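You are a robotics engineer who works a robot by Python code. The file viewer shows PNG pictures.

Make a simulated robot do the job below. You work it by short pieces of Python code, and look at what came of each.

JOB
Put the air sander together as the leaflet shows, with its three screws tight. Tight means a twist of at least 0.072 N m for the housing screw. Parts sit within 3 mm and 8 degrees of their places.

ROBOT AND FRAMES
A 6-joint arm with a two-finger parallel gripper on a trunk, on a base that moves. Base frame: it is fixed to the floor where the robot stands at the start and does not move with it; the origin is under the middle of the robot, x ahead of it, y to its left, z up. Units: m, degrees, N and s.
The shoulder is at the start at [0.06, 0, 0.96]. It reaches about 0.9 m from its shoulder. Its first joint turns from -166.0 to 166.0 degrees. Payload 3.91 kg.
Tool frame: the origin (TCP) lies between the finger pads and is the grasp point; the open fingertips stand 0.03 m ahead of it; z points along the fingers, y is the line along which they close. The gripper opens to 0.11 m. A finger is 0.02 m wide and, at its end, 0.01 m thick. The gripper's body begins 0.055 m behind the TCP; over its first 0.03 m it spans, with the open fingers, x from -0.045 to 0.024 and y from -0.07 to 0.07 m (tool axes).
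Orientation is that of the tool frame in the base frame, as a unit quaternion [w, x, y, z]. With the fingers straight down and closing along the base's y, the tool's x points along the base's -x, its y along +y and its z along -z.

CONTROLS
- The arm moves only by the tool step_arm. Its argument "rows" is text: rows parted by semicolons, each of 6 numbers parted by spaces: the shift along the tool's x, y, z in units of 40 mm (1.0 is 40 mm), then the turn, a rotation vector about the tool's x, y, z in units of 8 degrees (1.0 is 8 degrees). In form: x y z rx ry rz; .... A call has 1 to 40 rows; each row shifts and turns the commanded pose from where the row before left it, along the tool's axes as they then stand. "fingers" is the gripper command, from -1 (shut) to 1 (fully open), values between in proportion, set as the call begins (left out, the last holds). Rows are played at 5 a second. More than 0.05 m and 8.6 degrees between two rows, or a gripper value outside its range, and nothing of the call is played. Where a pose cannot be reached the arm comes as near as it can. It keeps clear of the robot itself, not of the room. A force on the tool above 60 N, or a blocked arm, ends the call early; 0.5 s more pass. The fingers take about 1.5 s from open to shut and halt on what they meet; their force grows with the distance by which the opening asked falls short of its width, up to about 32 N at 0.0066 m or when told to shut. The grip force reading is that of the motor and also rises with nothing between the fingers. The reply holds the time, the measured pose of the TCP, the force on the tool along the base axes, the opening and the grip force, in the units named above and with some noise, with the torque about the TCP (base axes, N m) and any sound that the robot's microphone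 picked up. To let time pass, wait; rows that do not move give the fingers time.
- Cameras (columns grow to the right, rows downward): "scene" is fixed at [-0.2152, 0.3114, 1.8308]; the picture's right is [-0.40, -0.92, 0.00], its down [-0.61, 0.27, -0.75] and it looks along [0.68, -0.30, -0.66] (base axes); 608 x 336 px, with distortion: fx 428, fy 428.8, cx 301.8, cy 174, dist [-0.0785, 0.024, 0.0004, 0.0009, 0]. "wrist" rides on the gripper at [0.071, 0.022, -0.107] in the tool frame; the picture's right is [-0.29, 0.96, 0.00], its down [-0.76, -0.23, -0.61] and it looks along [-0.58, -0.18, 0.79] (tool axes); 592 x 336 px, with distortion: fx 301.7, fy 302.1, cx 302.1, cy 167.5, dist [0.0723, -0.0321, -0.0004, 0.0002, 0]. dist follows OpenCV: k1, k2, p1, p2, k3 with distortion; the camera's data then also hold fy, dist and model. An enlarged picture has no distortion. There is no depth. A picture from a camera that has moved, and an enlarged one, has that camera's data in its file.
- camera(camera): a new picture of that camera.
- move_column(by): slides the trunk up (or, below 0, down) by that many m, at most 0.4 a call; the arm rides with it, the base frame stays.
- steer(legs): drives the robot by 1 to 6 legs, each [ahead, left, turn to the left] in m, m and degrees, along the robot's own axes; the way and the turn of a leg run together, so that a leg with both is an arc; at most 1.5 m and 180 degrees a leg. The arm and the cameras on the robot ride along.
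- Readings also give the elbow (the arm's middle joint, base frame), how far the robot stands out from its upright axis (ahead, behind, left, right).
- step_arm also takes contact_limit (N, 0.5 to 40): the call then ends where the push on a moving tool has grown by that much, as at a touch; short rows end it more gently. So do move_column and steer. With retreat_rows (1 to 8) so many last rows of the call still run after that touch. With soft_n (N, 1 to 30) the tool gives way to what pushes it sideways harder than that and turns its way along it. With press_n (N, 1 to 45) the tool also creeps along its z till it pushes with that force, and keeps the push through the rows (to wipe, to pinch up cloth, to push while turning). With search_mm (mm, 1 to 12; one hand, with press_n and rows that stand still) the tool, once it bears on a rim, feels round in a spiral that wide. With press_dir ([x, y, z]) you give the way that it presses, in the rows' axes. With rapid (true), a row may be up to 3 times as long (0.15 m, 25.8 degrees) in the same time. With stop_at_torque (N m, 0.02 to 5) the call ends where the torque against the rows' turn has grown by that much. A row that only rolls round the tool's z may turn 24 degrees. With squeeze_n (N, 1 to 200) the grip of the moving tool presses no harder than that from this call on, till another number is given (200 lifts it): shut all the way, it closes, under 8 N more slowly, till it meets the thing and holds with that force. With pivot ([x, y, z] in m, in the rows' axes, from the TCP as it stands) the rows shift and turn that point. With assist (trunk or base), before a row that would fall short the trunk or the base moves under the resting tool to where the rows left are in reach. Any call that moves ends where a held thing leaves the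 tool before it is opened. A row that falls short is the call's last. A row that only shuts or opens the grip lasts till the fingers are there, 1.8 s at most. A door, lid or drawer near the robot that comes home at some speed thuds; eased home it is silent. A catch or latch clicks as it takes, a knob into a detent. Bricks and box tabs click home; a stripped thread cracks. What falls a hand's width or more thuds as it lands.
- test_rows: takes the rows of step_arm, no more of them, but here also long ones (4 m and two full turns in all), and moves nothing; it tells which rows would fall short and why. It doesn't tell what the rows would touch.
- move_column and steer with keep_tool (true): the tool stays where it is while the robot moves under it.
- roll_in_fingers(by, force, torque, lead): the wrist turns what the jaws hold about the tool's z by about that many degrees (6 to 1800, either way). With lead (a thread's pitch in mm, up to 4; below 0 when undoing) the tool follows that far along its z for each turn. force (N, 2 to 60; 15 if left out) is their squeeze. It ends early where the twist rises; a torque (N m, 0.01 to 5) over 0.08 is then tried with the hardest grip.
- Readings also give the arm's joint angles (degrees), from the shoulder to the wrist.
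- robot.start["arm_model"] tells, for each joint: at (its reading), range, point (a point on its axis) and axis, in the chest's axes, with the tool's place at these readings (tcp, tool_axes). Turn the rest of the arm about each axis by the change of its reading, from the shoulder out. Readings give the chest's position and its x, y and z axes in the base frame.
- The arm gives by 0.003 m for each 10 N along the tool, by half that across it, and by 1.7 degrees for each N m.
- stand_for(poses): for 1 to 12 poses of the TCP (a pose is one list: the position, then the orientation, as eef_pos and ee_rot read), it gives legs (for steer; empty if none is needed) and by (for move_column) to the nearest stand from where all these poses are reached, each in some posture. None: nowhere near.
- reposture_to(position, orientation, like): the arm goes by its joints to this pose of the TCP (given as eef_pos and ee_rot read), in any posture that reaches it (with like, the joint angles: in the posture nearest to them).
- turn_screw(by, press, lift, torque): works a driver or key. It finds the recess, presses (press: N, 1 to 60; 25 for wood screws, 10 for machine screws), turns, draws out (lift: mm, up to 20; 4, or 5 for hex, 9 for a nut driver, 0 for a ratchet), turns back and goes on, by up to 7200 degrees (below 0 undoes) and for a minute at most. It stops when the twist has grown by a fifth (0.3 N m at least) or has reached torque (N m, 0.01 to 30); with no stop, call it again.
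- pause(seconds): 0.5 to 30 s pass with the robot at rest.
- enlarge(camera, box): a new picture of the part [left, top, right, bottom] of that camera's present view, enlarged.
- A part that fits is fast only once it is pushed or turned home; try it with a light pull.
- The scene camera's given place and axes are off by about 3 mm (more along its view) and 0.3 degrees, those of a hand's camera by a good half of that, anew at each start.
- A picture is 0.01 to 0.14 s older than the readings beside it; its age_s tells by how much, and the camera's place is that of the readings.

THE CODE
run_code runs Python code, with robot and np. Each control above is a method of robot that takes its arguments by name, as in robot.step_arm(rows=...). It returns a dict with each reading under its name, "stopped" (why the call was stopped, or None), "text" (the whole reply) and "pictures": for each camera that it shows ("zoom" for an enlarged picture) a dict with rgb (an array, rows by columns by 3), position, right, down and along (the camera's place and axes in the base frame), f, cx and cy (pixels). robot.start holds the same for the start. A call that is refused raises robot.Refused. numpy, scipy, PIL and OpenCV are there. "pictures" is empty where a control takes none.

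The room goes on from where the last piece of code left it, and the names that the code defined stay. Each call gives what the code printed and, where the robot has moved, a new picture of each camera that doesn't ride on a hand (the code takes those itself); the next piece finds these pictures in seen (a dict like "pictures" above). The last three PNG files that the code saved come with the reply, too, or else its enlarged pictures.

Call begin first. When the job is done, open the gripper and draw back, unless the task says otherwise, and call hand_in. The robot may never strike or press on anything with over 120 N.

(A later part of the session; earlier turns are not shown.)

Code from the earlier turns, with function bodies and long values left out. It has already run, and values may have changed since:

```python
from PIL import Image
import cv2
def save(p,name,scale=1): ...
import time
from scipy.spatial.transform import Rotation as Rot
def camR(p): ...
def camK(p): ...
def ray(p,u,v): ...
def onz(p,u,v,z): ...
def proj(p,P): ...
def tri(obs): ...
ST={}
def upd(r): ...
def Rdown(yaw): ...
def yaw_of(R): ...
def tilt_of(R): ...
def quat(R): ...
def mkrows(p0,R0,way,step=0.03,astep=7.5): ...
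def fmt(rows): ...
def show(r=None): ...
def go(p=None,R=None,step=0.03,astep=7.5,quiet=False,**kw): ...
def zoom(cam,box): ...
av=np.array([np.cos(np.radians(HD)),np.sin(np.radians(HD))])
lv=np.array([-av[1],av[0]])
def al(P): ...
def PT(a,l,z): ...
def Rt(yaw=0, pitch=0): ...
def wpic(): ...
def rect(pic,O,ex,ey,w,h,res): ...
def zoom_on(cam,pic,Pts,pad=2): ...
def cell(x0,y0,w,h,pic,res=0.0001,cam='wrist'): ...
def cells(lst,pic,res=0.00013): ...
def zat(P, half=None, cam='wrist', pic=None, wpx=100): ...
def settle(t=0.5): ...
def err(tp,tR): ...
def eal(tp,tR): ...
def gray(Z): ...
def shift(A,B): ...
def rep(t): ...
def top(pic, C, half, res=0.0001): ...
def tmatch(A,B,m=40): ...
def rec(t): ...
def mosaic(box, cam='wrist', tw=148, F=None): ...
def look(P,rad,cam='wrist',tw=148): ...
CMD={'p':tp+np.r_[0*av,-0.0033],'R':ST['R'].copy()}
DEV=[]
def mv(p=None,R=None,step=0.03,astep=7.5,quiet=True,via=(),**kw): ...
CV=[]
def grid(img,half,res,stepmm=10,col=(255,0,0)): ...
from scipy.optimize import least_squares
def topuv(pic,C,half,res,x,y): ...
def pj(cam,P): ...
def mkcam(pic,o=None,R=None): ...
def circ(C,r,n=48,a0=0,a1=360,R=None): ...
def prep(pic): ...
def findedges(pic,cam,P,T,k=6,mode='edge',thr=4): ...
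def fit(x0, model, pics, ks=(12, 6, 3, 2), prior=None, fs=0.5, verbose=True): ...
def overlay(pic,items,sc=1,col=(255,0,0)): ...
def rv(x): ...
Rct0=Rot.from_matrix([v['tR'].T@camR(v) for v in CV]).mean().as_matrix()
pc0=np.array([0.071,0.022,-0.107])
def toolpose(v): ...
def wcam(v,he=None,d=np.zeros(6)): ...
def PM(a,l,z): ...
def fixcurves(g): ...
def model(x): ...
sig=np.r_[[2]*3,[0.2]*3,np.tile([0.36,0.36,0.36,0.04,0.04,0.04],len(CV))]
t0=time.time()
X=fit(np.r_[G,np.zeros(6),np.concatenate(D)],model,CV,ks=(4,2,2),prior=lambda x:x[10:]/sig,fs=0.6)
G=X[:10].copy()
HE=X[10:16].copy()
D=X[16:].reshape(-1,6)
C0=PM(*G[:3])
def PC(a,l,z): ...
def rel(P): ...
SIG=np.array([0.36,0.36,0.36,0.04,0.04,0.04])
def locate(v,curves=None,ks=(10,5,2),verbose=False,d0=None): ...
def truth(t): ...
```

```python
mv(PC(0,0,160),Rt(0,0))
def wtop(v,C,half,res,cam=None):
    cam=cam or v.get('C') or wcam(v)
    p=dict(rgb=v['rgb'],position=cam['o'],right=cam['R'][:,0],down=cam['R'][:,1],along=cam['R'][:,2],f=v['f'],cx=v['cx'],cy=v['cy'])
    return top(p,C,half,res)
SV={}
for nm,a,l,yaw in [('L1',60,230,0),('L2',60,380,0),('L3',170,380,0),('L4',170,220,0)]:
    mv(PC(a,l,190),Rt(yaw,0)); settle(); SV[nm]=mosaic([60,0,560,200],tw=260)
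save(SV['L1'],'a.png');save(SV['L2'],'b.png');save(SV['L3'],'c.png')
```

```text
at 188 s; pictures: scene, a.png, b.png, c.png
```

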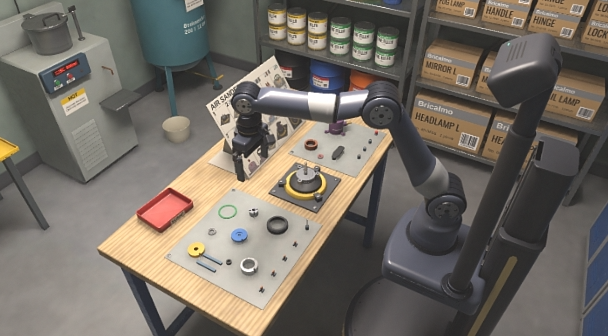

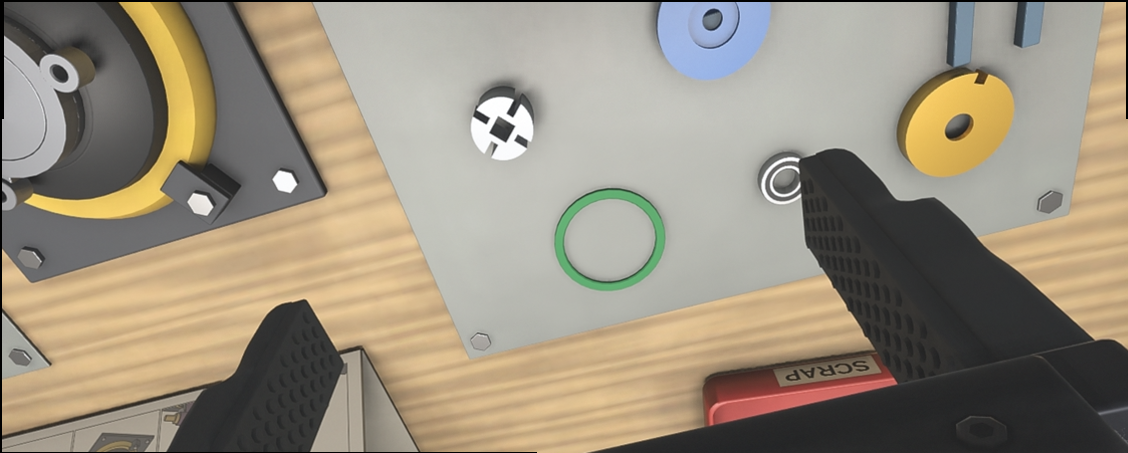

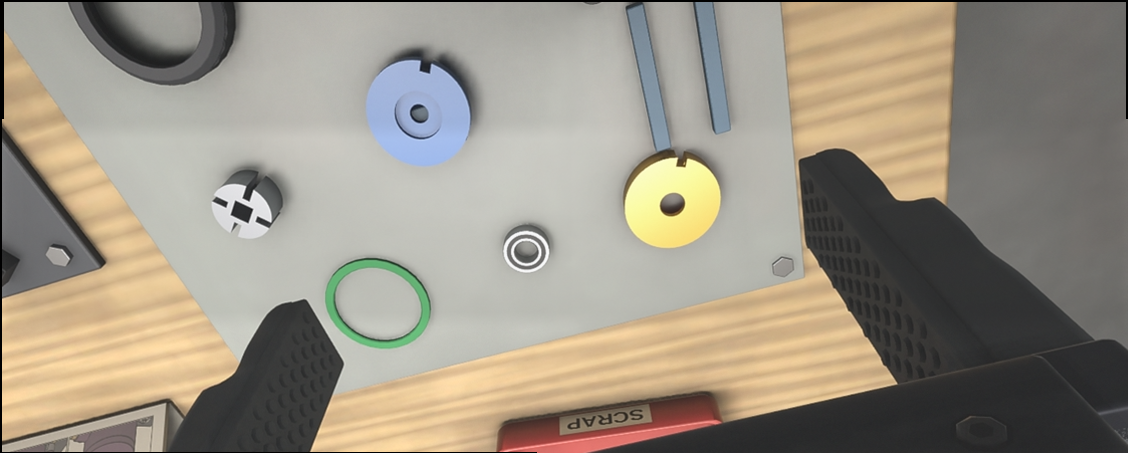

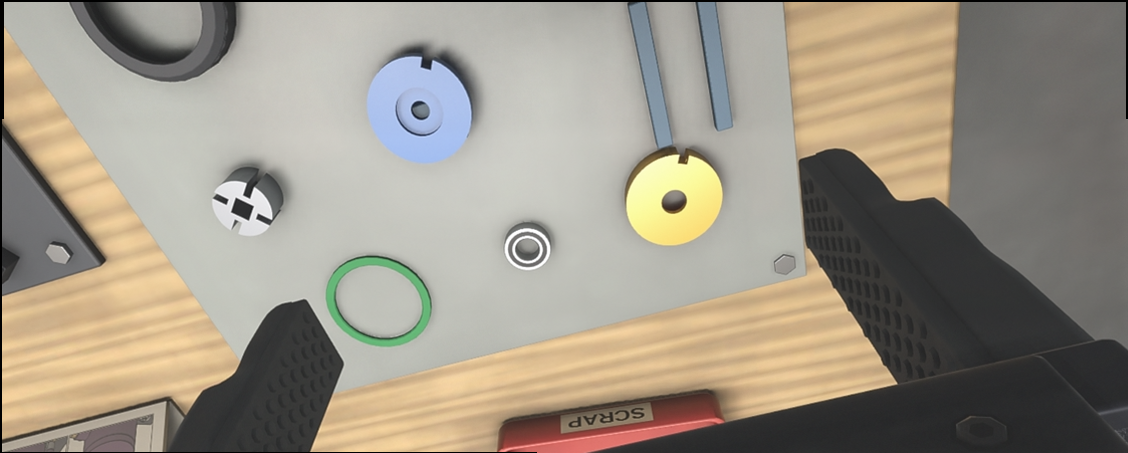

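```python
for k,v in SV.items(): print(k,rel(v['tp']),rel(v['cp']))
print(ST['r']['text'])
for a,l,z in [(170,380,-30),(170,410,30),(100,410,30),(60,-400,80),(0,0,150)]:
    print(a,l,z,robot.test_rows(rows=fmt(mkrows(ST['p'],ST['R'],[(PC(a,l,z),Rt(0,0))],step=1)))['text'])
```

```text
L1 [ 59.9491 230.6876 191.9276] [ 60. 230. 190.]
L2 [ 57.591  372.4533 191.2276] [ 60. 380. 190.]
L3 [ 59.6095 371.8087 189.0276] [170. 380. 190.]
L4 [ 58.4835 210.6309 188.0276] [170. 220. 190.]
clock: 187.9
eef_pos: [0.6995, 0.0571, 1.0495]
ee_rot: [0.001, -0.317, 0.948, -0.001]
wrist_force: [-0.2, 0.0, -0.2]
mean force: [-0.28, 0.04, 0.35]
moment: [-0.03, -0.03, -0.02]
grip_width: 0.1098
gripper_force: 0.1
joint angles: [-23.2, 41.6, 0.0, 44.1, -0.1, 94.2, 23.0]
elbow: [0.5296, -0.2327, 1.259]
trunk travel left (down, up): [-0.407, 0.183]
robot x, y, heading: [0.3738, -0.459, 36.5]
stands out: [0.623, 0.296, 0.296, 0.296]
chest position: [0.3731, -0.4606, 0.9681]
chest axes: [[0.8014, 0.5981, -0.0009], [-0.5981, 0.8014, -0.001], [0.0002, 0.0013, 1.0]]
170 380 -30 would fall short: row 1 (row 1: joint 3 at its end (1 is at the shoulder); short by 0.07 m and 0.0 degrees; no clear posture reaches the last pose from here; it does with the base 0.071 m ahead and 0.071 to the left; it does with the tool turned by [30.0, -4.0, 0.0] degrees about the base axes; with assist the robot looks for a place from which the rows are in reach)
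170 410 30 would fall short: row 1 (row 1: joint 3 at its end (1 is at the shoulder); short by 0.104 m and 0.0 degrees; no clear posture reaches the last pose from here; it does with the base 0.2 m ahead and 0.0 to the left; with assist the robot looks for a place from which the rows are in reach)
100 410 30 would fall short: row 1 (row 1: joint 3 at its end (1 is at the shoulder); short by 0.006 m and 0.0 degrees; the last pose is in reach with the trunk moved by 0.05 m; with assist the robot looks for a place from which the rows are in reach)
60 -400 80 every row is in reach
0 0 150 every row is in reach
at 188 s; pictures: scene
```

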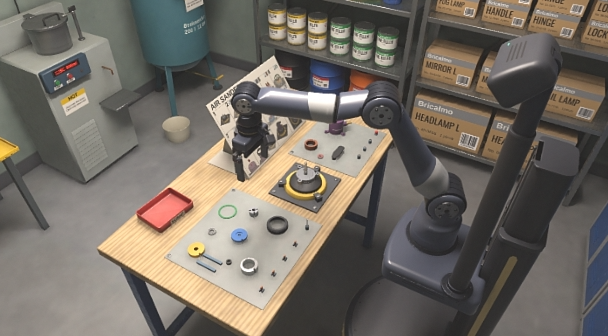

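```python
def sync(n=1):
    CMD['p']=ST['p'].copy(); CMD['R']=ST['R'].copy(); CMD['n']=n; CMD['nr']=n
sync()
class Short(Exception): pass
def mv(p=None,R=None,step=0.03,astep=7.5,quiet=True,via=(),learn=True,tail=0,**kw):
    p=CMD['p'] if p is None else np.array(p,float); R=CMD['R'] if R is None else R
    rows=mkrows(CMD['p'],CMD['R'],list(via)+[(p,R)],step,astep)+[np.zeros(6)]*tail
    turned=np.linalg.norm(Rot.from_matrix(CMD['R'].T@R).as_rotvec())>0.02; moved=np.linalg.norm(p-CMD['p'])>0.003
    while rows:
        r=upd(robot.step_arm(rows=fmt(rows[:40]),**kw)); rows=rows[40:]
        if r['stopped']: break
    e=ST['p']-p; er=Rot.from_matrix(ST['R']@R.T).as_rotvec()
    if r['stopped']:
        sync(); print('STOP',r['stopped'],rel(ST['p']).round(1))
    elif any(k in kw for k in ('press_n','soft_n')):
        sync()
    elif np.linalg.norm(e)>0.005 or np.linalg.norm(er)>0.03:
        sync(); print(r['text']); raise Short('fell short by %s'%(e*1000))
    else:
        CMD['p']=p.copy(); CMD['R']=R.copy(); DEV.append(np.r_[e,er])
        if learn and moved and 'contact_limit' not in kw:
            CMD['n']=min(CMD['n']+1,7); CMD['p']=p+e/CMD['n']
        if learn and turned and 'contact_limit' not in kw:
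            CMD['nr']=min(CMD['nr']+1,7); CMD['R']=Rot.from_rotvec(er/CMD['nr']).as_matrix()@R
    if not quiet: show()
    return r
mv(PC(-60,150,170),Rt(0,0))
r=upd(robot.steer(legs=[[0.06,0.07,0]])); print(r['text']); sync()
for a,l,z in [(175,410,-30),(175,410,40),(60,-400,80),(-100,-440,0),(0,0,200),(-100,150,-30)]:
    print(a,l,z,robot.test_rows(rows=fmt(mkrows(ST['p'],ST['R'],[(PC(a,l,z),Rt(0,0))],step=1)))['text'])
```

```text
clock: 190.9
eef_pos: [0.6494, 0.0268, 1.0308]
ee_rot: [-0.001, -0.317, 0.948, 0.003]
wrist_force: [0.6, -0.3, -0.5]
moment: [-0.01, 0.03, 0.02]
grip_width: 0.1098
gripper_force: 0.0
joint angles: [-21.4, 20.1, 0.0, 79.3, 0.4, 80.4, 21.1]
elbow: [0.479, -0.2507, 1.3218]
trunk travel left (down, up): [-0.408, 0.182]
robot x, y, heading: [0.3773, -0.3708, 36.5]
stands out: [0.504, 0.296, 0.296, 0.296]
chest position: [0.378, -0.3704, 0.9665]
chest axes: [[0.8014, 0.5981, 0.0], [-0.5981, 0.8014, -0.0003], [-0.0001, 0.0002, 1.0]]
175 410 -30 every row is in reach
175 410 40 every row is in reach
60 -400 80 every row is in reach
-100 -440 0 every row is in reach
0 0 200 every row is in reach
-100 150 -30 every row is in reach
at 191 s; pictures: scene
```

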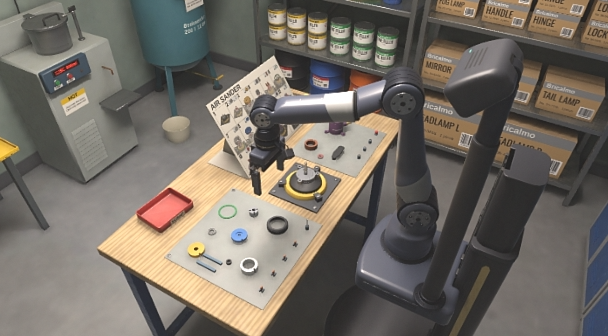

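```python
def cp(v,cam=None):
    cam=cam or v.get('C') or (wcam(v) if v['cam']=='wrist' else scam(v))
    return dict(rgb=v['rgb'],position=cam['o'],right=cam['R'][:,0],down=cam['R'][:,1],along=cam['R'][:,2],f=v['f'],cx=v['cx'],cy=v['cy'])
SE=np.zeros(6)
def scam(v,se=None):
    se=SE if se is None else se
    return mkcam(v,np.array(v['position'])+se[:3]/1000,rv(se[3:])@camR(v))
PARTS={}
for n,a,b in [('rotor',(502,128),(242,211)),('oring',(609,239),(378,303)),('brg1',(785,180),(526,251)),('yel',(958,125),(672,204)),('blue',(712,19),(419,112)),('bolt',(1049,202),(783,267))]:
    P,e=tri([(cp(SV['L1']),*a),(cp(SV['L2']),*b)]); PARTS[n]=rel(P); print(n,rel(P).round(1),np.round(e,4))
mv(PC(-120,0,200),Rt(0,0))
SM=mosaic([160,105,400,310],'scene',tw=101); print(SM['rgb'].shape); save(SM,'a.png')
```

```text
rotor [ 83.7 199.3 -40.4] [0.0004 0.0004]
oring [164.1 234.2 -58.9] [0.0004 0.0004]
brg1 [154.4 330.4 -52.7] [0.0004 0.0004]
yel [148.3 413.1 -47.9] [0.0007 0.0007]
blue [ 66.8 304.6 -49. ] [0.0001 0.0001]
bolt [210.5 467.7 -58.9] [0.0004 0.0004]
(1237, 1452, 3)
at 193 s; pictures: scene, a.png
```

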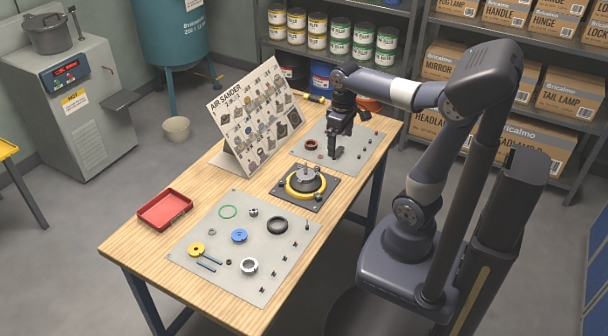

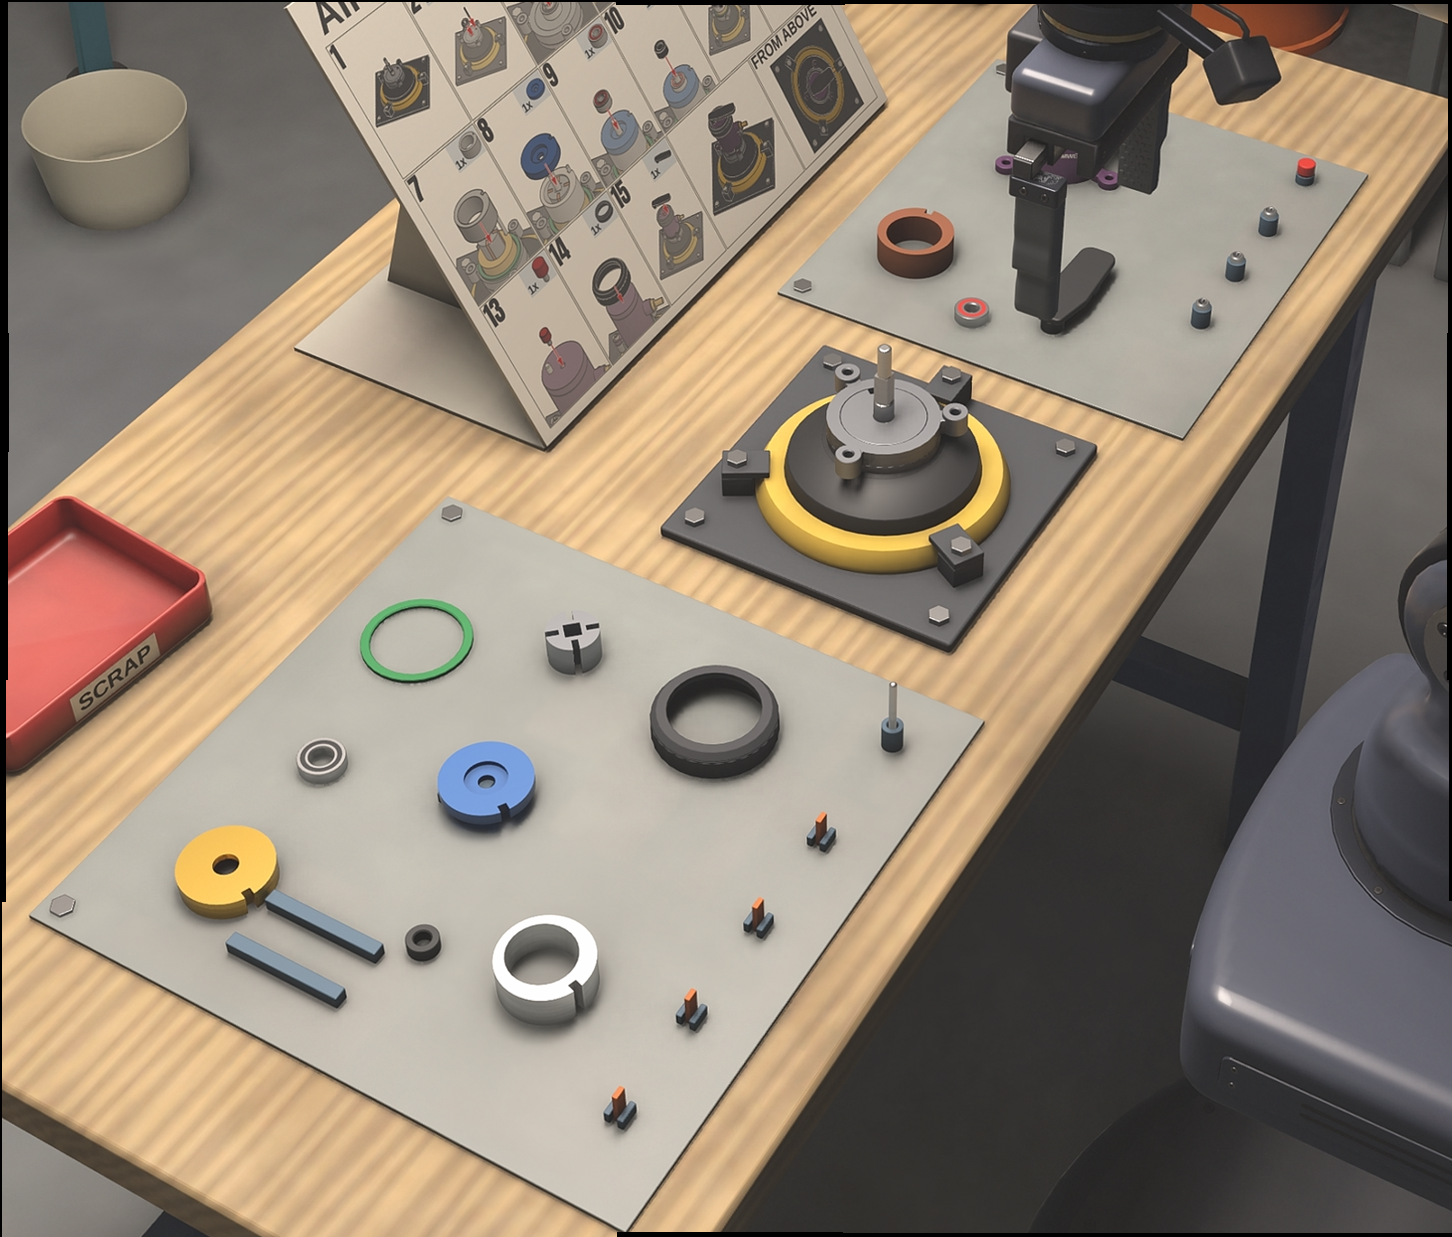

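```python
LUG=[np.array([G[5]*np.cos(np.radians(G[6]+120*k)),G[5]*np.sin(np.radians(G[6]+120*k)),G[7]]) for k in range(3)]; print(LUG)
pp=[(PARTS['rotor'],(572,629)),(PARTS['oring'],(416.5,639.5)),(PARTS['brg1'],(322,755)),(PARTS['yel'],(226,863.5)),(PARTS['blue'],(486,778)),(PARTS['bolt'],(62,904)),(LUG[0],(847.5,372)),(LUG[1],(848,453.5)),(LUG[2],(955.5,411.5))]
def f(x): return np.r_[np.concatenate([pj(scam(SM,x),PC(*P)[None])[0]-uv for P,uv in pp]),x/np.r_[3,3,3,.3,.3,.3]]
SE=least_squares(f,np.zeros(6)).x; print(SE,f(SE).round(1))
for n,uv,z in [('pin',(893,685),-17),('pinbase',(892,742),-61),('v1',(822,817),-41),('v2',(758,902),-41),('v3',(691,993),-41),('v4',(619,1091),-41),('cyl',(545,957),-40),('nut',(422,937),-52),('grip',(715,705),-45),('brg2',(971,306),-54),('brown',(915,229),-40),('s1',(1201,303),-40),('s2',(1236,257),-40),('s3',(1269,212),-40),('valve',(1306,163),-42),('lever',(1080,285),-50),('hous',(1062,165),-61),('shaft',(884,348),55)]:
    PARTS[n]=rel(onz(cp(SM),*uv,C0[2]+z/1000)); print(n,PARTS[n].round(1))
```

```text
[array([ 35.2242, -20.5007,   3.0624]), array([ 0.1421, 40.7554,  3.0624]), array([-35.3662, -20.2546,   3.0624])]
[-2.8757  1.3409  2.2024 -0.3859  0.0565  0.0172] [-0.   0.8  1.4  1.1 -0.8  0.   0.3 -1.1 -0.1  3.  -0.6 -1.1  0.3 -1.   0.4 -1.2 -0.9 -0.6 -1.   0.4  0.7 -1.3  0.2  0.1]
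pin [-98.2 167.  -17. ]
pinbase [-98.7 167.6 -61. ]
v1 [-100.1  244.8  -41. ]
v2 [-99.5 306.8 -41. ]
v3 [-99.5 368.8 -41. ]
v4 [-99.6 431.1 -41. ]
cyl [-27.6 386.4 -40. ]
nut [ 37.5 399.5 -52. ]
grip [-10.7 203.9 -45. ]
brg2 [  31.2 -173.2  -54. ]
brown [  92.1 -210.2  -40. ]
s1 [-100.9 -232.3  -40. ]
s2 [-101.6 -286.9  -40. ]
s3 [-101.5 -342.3  -40. ]
valve [-101.3 -408.6  -42. ]
lever [ -21.9 -222.5  -50. ]
hous [  51.6 -348.5  -61. ]
shaft [-2.4  5.2 55. ]
at 193 s; pictures: none, as the robot has not moved
```

```python
for v,d in zip(CV,D): v['C']=wcam(v,d=d); v['d']=d
def side(v,C,hw,z0,z1,res=0.0001):
    # picture laid on the upright plane through C that faces the camera; sizes in mm
    p=cp(v); d=np.array(C)-p['position']; d[2]=0; d/=np.linalg.norm(d); ex=np.array([d[1],-d[0],0])
    im=rect(p,np.array(C)-hw/1000*ex+[0,0,z1/1000],ex,np.array([0,0,-1.]),2*hw/1000,(z1-z0)/1000,res).copy()
    for z in range(int(np.ceil(z0/5)*5),int(z1)+1,5):
        y=int(round((z1-z)/1000/res)); cv2.putText(im,str(z),(2,y+4),0,0.4,(255,0,0),1)
        for x in range(-int(hw//5)*5,int(hw)+1,5): cv2.drawMarker(im,(int(round((hw+x)/1000/res)),y),(255,0,0),cv2.MARKER_CROSS,5,1)
    return im
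save(np.hstack([side(CV[i],C0,15,-8,60,0.00008) for i in (7,11,6)]),'a.png')
save(np.hstack([grid(wtop(CV[i],PC(15,-15,0),0.012,0.00005),0.012,0.00005,5) for i in (9,12,2)]),'b.png')
mv(PC(-60,100,100),Rt(0,0)); upd(robot.step_arm(rows='0 0 0 0 0 0',fingers=-1)); settle(); show()
FS=mosaic([230,90,380,230],tw=100); save(FS,'c.png')
```

```text
p [ 0.669  -0.1032  0.961 ] yaw 36.98 tilt [ 0.07 -0.22] F [-0.7, 0.0, 0.0] M [0.01, 0.01, 0.03] w 0.0 gf 25.9 stop None
at 197 s; pictures: scene, a.png, b.png, c.png
```

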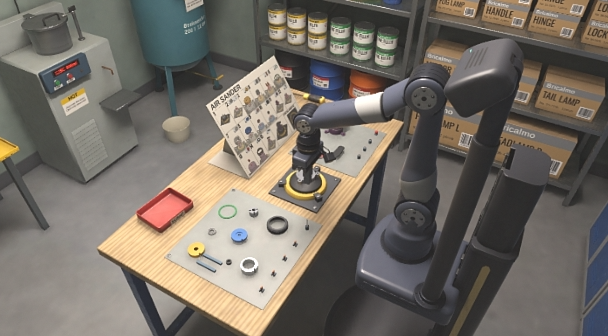

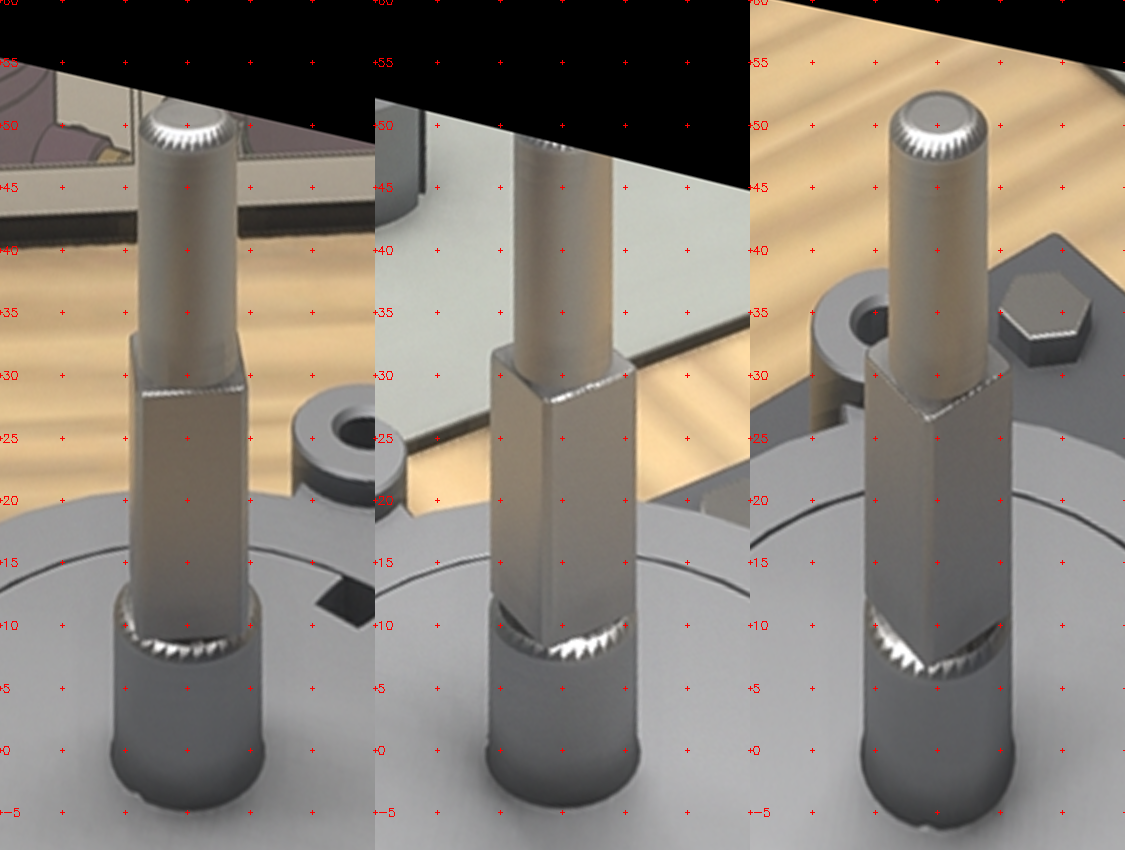

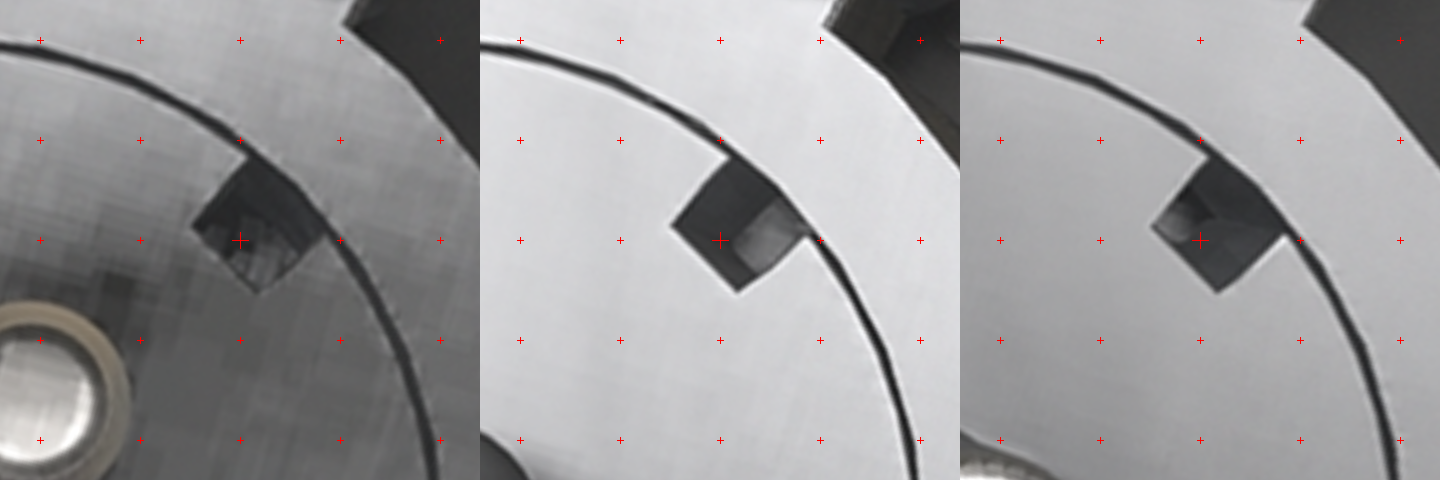

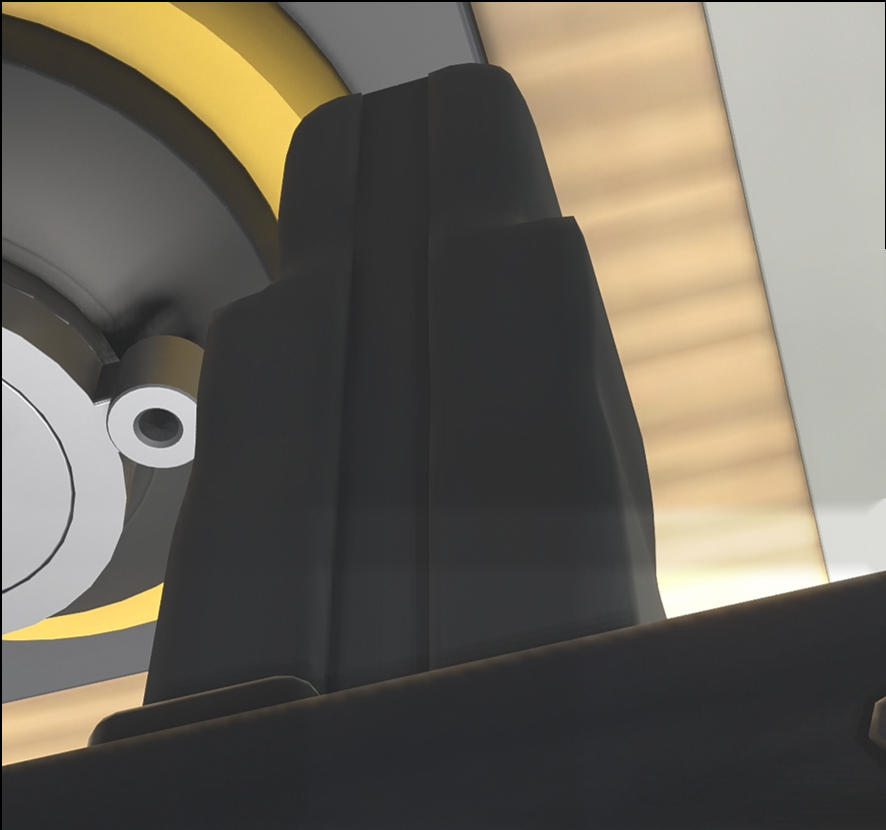

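```python
def tcam(v):
    # camera in the tool frame
    return mkcam(v,pc0+HE[:3]/1000,rv(HE[3:])@Rct0)
def toolplane(v,x,hw,z0,z1,res=0.0001,gain=1):
    p=cp(v,tcam(v)); im=rect(p,np.array([x,-hw,z0])/1000,np.array([0,1.,0]),np.array([0,0,1.]),2*hw/1000,(z1-z0)/1000,res)
    im=np.clip(im.astype(float)*gain,0,255).astype(np.uint8).copy()
    for z in range(int(np.ceil(z0/5)*5),int(z1)+1,5):
        y=int(round((z-z0)/1000/res)); cv2.putText(im,str(z),(2,y+4),0,0.4,(255,0,0),1)
        for xx in range(-int(hw//5)*5,int(hw)+1,5): cv2.drawMarker(im,(int(round((hw+xx)/1000/res)),y),(255,0,0),cv2.MARKER_CROSS,5,1)
    return im
def grip(w,**kw):
    r=upd(robot.step_arm(rows='0 0 0 0 0 0',fingers=float(np.clip(w/110*2-1,-1,1)),**kw)); return r
A=toolplane(FS,10,25,-30,40,gain=2)
grip(20); settle(); show(); F2=mosaic([230,90,400,230],tw=100)
save(np.hstack([A,toolplane(F2,10,30,-30,40,gain=2)]),'a.png')
mv(PC(-60,100,100),Rt(25,0)); settle()
v=look(CMD['p']+[0,0,0.03],0.09,'scene',tw=101); save(v,'b.png',2)
```

```text
p [ 0.6698 -0.1034  0.9601] yaw 36.98 tilt [ 0.07 -0.22] F [0.3, -0.9, -0.9] M [-0.01, 0.02, -0.05] w 0.0199 gf 0.0 stop None
at 200 s; pictures: scene, a.png, b.png
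```

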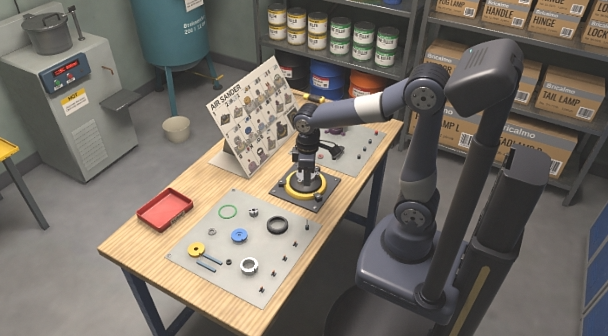

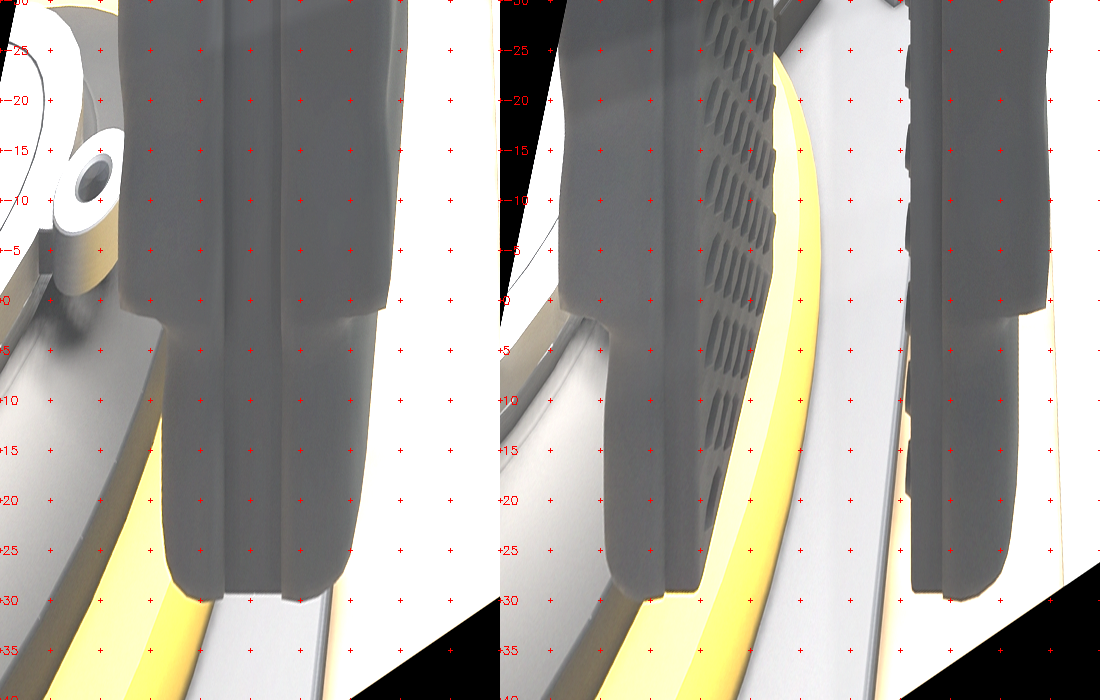

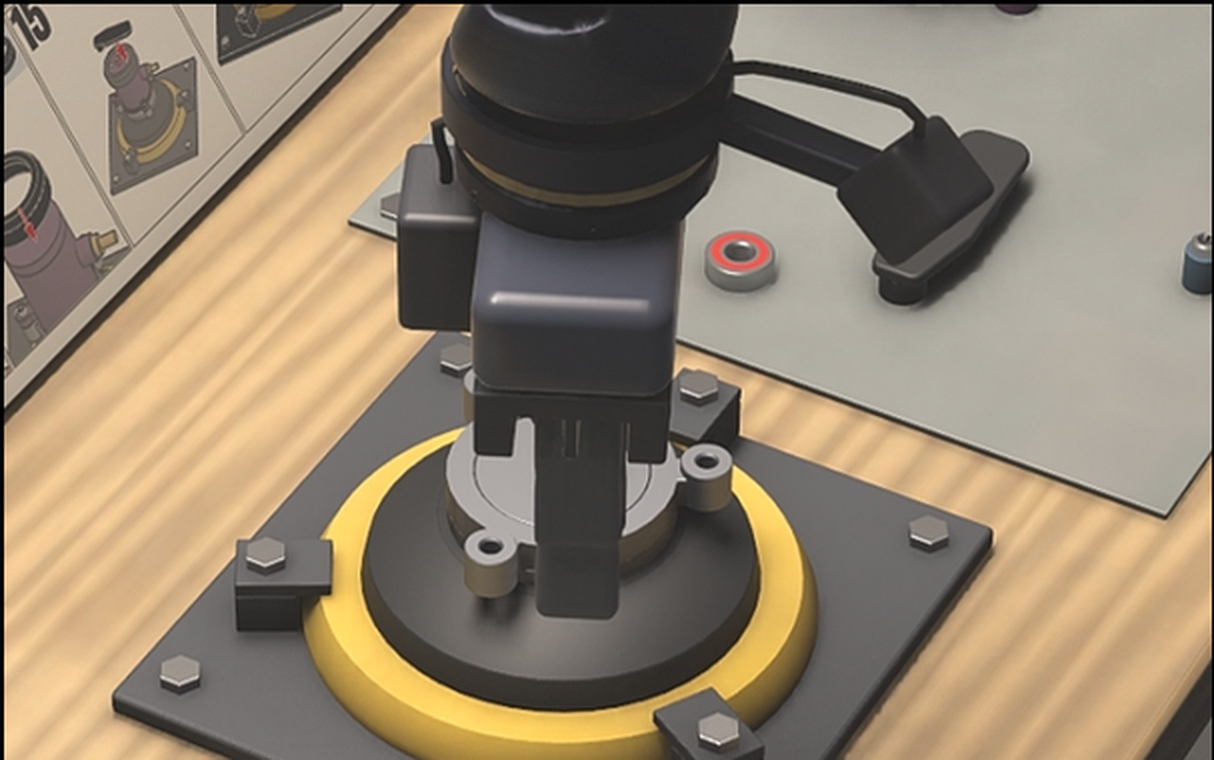

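```python
grip(110)
def survey(name,yaws,ztcp,rad,back=0,pitch=0,tw=110):
    P=PARTS[name]; out=[]
    for y in yaws:
        Rr=Rt(y,pitch); tgt=PC(*P)-Rr[:,2]*(ztcp/1000)+Rr[:,0]*back/1000
        far=np.linalg.norm((tgt-CMD['p'])[:2])>0.05
        zs=max(CMD['p'][2],tgt[2],C0[2]+SAFE/1000)
        mv(tgt,Rr,via=[(np.r_[CMD['p'][:2],zs],CMD['R']),(np.r_[tgt[:2],zs],Rr)] if far else []); settle()
        out.append(look(PC(*P),rad/1000,tw=tw))
    SV[name]=out; return out
SAFE=110
def montage(ims,h=None):
    ims=[i['rgb'] if isinstance(i,dict) else i for i in ims]; h=h or max(i.shape[0] for i in ims)
    return np.hstack([np.pad(i,((0,h-i.shape[0]),(0,4),(0,0))) for i in ims])
V=survey('brg1',[-70,0,70],55,16)
save(montage([grid(wtop(v,PC(*PARTS['brg1']),0.02,0.00008),0.02,0.00008,5) for v in V]),'a.png')
PARTS['pin']=np.array([-98.5,167.3,-35])
V=survey('pin',[-70,0,70],70,25)
save(montage(V),'b.png')
save(montage([side(v,PC(*PARTS['pin'][:2],0),15,-70,0,0.0001) for v in V]),'c.png')
```

```text
at 225 s; pictures: scene, a.png, b.png, c.png
```

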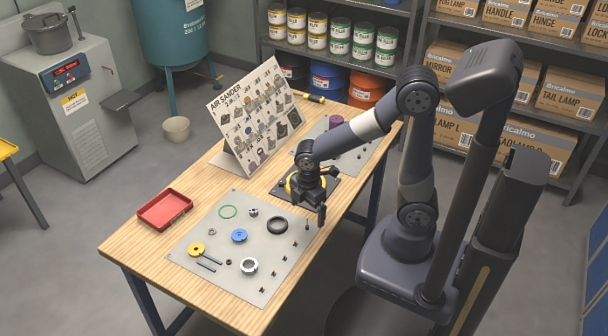

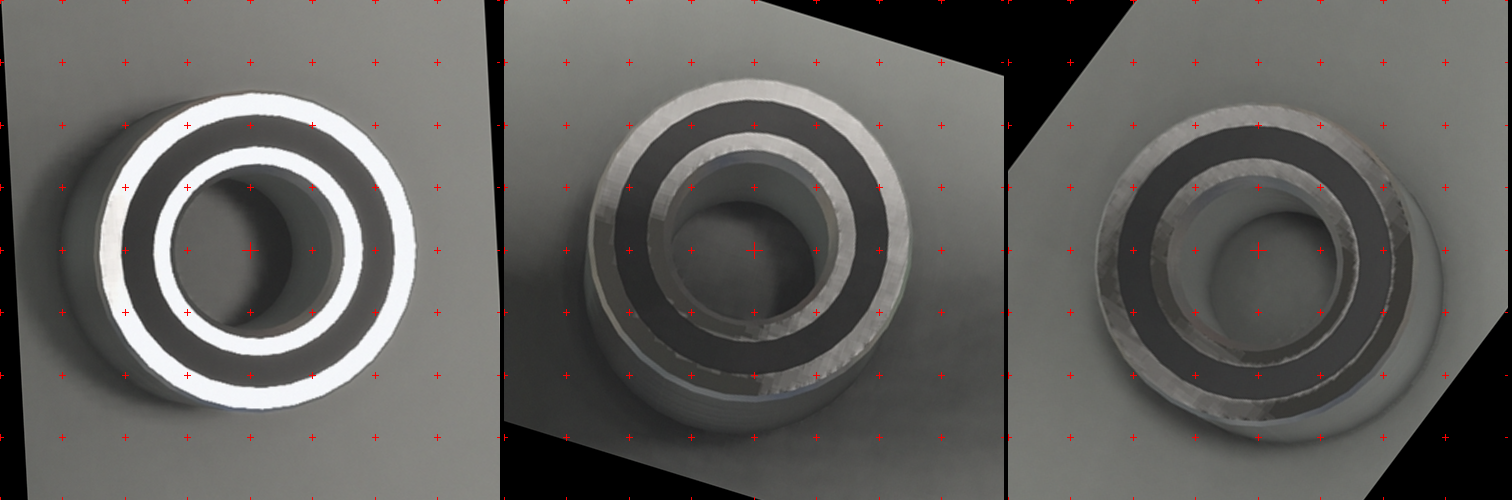

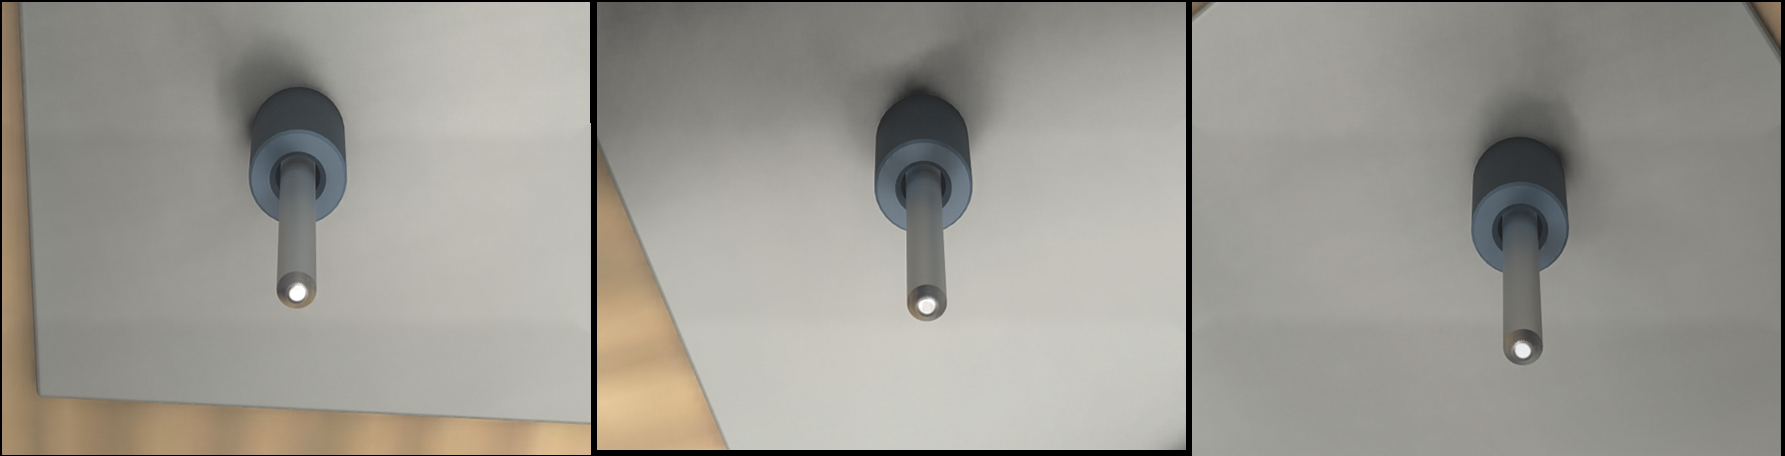

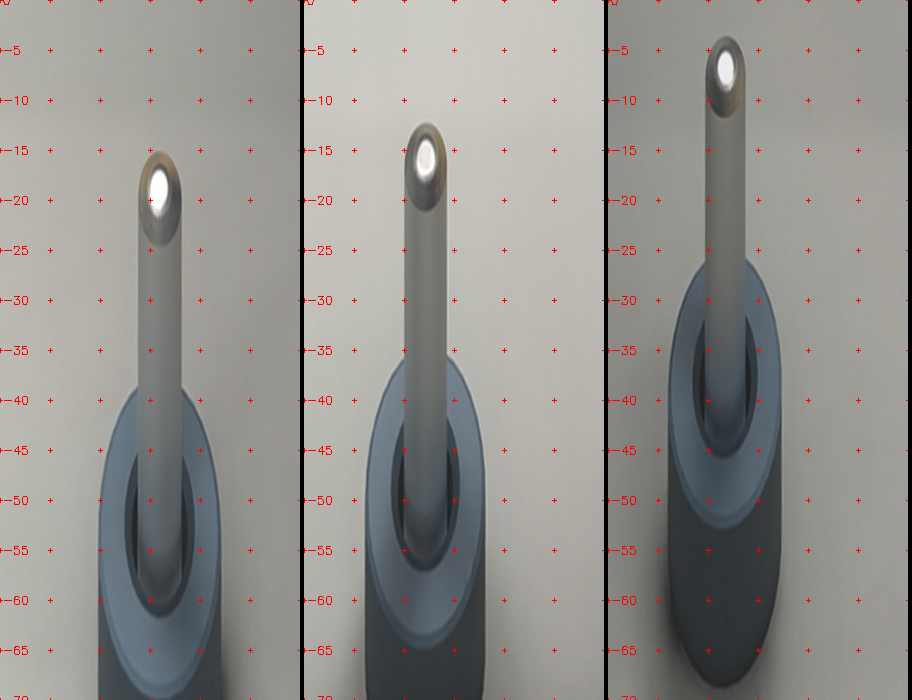

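```python
def mvfit(V,x0,curves,xs=None,ks=(14,8,4,2),pre=True):
    # curves(x)->list of (P,T,mode); joint fit with each view's pose free within its noise
    x0=np.array(x0,float); n=len(x0); xs=np.array(xs if xs is not None else [5]*n,float)
    D=[fit(np.zeros(3),lambda d,v=v:[(0,wcam(v,d=np.r_[d,0,0,0]),*c) for c in curves(x0)],[v],ks=ks[:3],prior=lambda d:d/np.array([3,3,0.5]),verbose=False) if pre else np.zeros(3) for v in V]
    def model(x):
        cs=curves(x[:n]); return [(i,wcam(v,d=x[n+6*i:n+6+6*i]),*c) for i,v in enumerate(V) for c in cs]
    X=fit(np.r_[x0,np.concatenate([np.r_[d,0,0,0] for d in D])],model,V,ks=ks[1:]+(2,),prior=lambda x:np.r_[(x[:n]-x0)/xs,x[n:]/np.tile(SIG,len(V))])
    for i,v in enumerate(V): v['d']=X[n+6*i:n+6+6*i]; v['C']=wcam(v,d=v['d'])
    print(X[:n].round(2),'view shifts',X[n:].reshape(-1,6)[:,:3].round(1).tolist()); return X[:n]
def rings(spec,n=40):
    # spec(x)-> list of (radius, dz[,mode])
    def f(x): return [(*circ(PC(x[0],x[1],x[2]+s[1]),s[0]/1000,n),s[2] if len(s)>2 else 'edge') for s in spec(x)]
    return f
def ovs(V,cs,sc=1): return montage([overlay(v,[(0,v.get('C') or wcam(v),*c) for c in cs],sc) for v in V])
cf=rings(lambda x:[(x[3],0),(x[4],0)])
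B1=mvfit(SV['brg1'],np.r_[PARTS['brg1'],8.3,10.9],cf)
save(montage([grid(wtop(v,PC(*B1[:3]),0.018,0.00007),0.018,0.00007,5) for v in SV['brg1']]),'a.png')
P,e=tri([(cp(v),*uv) for v,uv in zip(SV['pin'],[(297,292),(927-595,305),(1523-1190,350)])]); print(rel(P),e,[v['rgb'].shape for v in SV['pin']])
P2,e=tri([(cp(v),*uv) for v,uv in zip(SV['pin'],[(298,177),(923.5-595,186),(1520-1190,228)])]); print(rel(P2),e)
save(montage([side(v,PC(*B1[:2],0),16,-80,-30,0.0001) for v in SV['brg1']]),'b.png')
```

```text
fit n 226 of 240 med 0.11 inl 1.00
[154.1  330.5  -51.41   8.29  10.86] view shifts [[-0.3, -0.0, 0.2], [-0.3, -0.7, -0.2], [0.7, 0.8, 0.0]]
[-99.764  170.895  -11.1549] [0.00027252148310762385, 0.00023125612548688528, 0.00024871433900704133] [(455, 591, 3), (450, 591, 3), (456, 591, 3)]
[-99.768  170.8857 -43.1475] [0.00027741553368747126, 0.00017495151177718293, 0.0002944063212947748]
at 225 s; pictures: a.png, b.png
```

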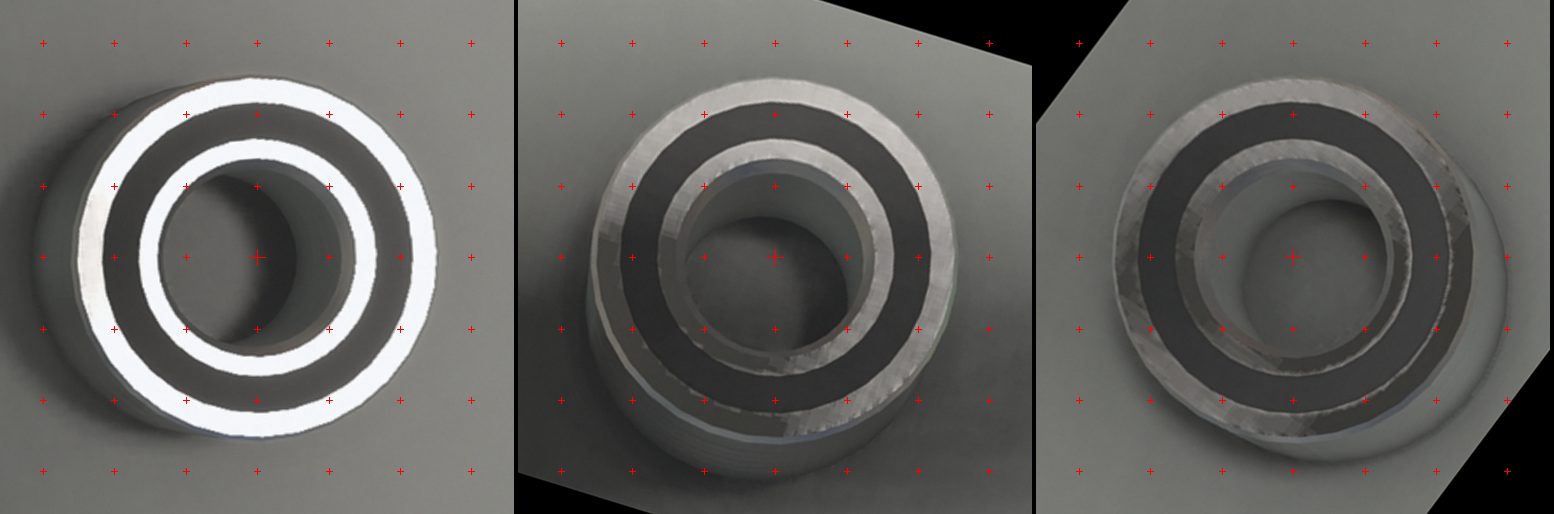

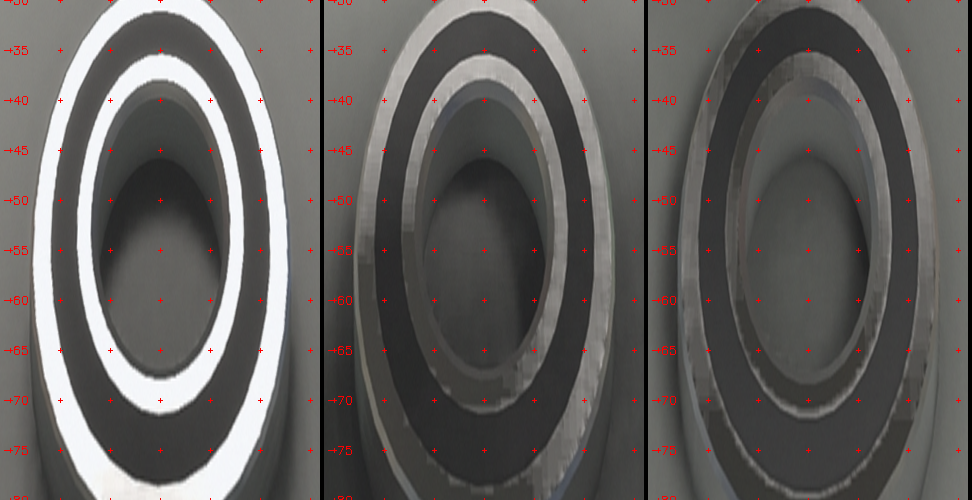

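```python
def tip(a,l,z): return PC(a,l,z+30)      # TCP for fingertips at this place, fingers down
def travel(P,Rr=None,zs=None,**kw):
    Rr=CMD['R'] if Rr is None else Rr
    zs=max(CMD['p'][2],P[2],C0[2]+(SAFE if zs is None else zs)/1000)
    return mv(P,Rr,via=[(np.r_[CMD['p'][:2],zs],CMD['R']),(np.r_[P[:2],zs],Rr)],**kw)
def Fm(t=1.0):
    r=settle(t); return np.array(r.get('mean force',r['wrist_force']))
travel(tip(20,300,-20),Rt(0,0),zs=60)
grip(30)
mv(tip(0,300,-20)); mv(tip(0,300,-52))
print(Fm())
r=mv(tip(0,300,-65),step=0.001,contact_limit=3); print(r['text']); print(Fm(),rel(ST['p'])-[0,0,30]); v=wpic(); print(rel(v['position']-camR(v)@Rct0.T@pc0)-[0,0,30])
mv(tip(0,300,-20))
```

```text
[0.28 0.43 0.1 ]
STOP stopped in row 9: the force on the tool changed by as much as was asked; the commanded pose now lies on the row's line, as far along as the tool got [ -0.9 301.  -27.7]
clock: 234.3
eef_pos: [0.5977, 0.0936, 0.8338]
ee_rot: [0.0, -0.316, 0.949, -0.002]
wrist_force: [-0.1, -0.8, 0.5]
moment: [-0.02, -0.03, -0.03]
grip_width: 0.0305
gripper_force: 0.0
joint angles: [-31.3, 40.0, 0.0, 87.3, -0.3, 52.8, 31.4]
elbow: [0.5057, -0.1397, 1.2692]
joints allow a turn about the tool's z of: [140.0, -200.0]
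trunk travel left (down, up): [-0.408, 0.182]
robot x, y, heading: [0.3773, -0.3706, 36.5]
stands out: [0.512, 0.296, 0.296, 0.296]
chest position: [0.3774, -0.3692, 0.9679]
chest axes: [[0.8014, 0.5981, -0.0007], [-0.5981, 0.8014, -0.001], [-0.0001, 0.0012, 1.0]]
stopped in row 9: the force on the tool changed by as much as was asked; the commanded pose now lies on the row's line, as far along as the tool got
[ 0.21 -0.01 -0.13] [ -0.871  301.1859 -57.6724]
[  1.2408 301.1805 -57.8939]
at 236 s; pictures: scene
```

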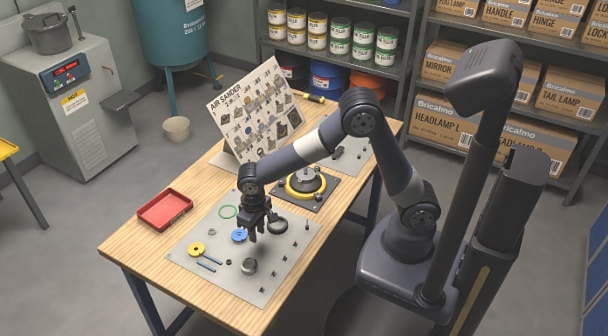

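```python
def tipz():
    v=wpic(); p=(v['position']-camR(v)@Rct0.T@pc0+ST['p'])/2; return rel(p)-[0,0,30]
mv(tip(0,300,-55))
for z in [-57,-58.5,-60,-61.5]:
    mv(tip(0,300,z),learn=False); F=Fm(); print(z,F,tipz().round(2))
    if F[2]>6: break
mv(tip(0,300,-20),learn=False)
```

```text
-57 [-0.32 -0.09 -0.04] [ -0.45 299.78 -57.1 ]
-58.5 [0.03 0.04 1.32] [  0.39 299.63 -58.84]
-60 [ 1.21 -0.51  4.25] [  0.34 299.74 -58.93]
-61.5 [ 1.24 -1.02  8.85] [  0.57 299.57 -58.91]
at 244 s; pictures: scene
```

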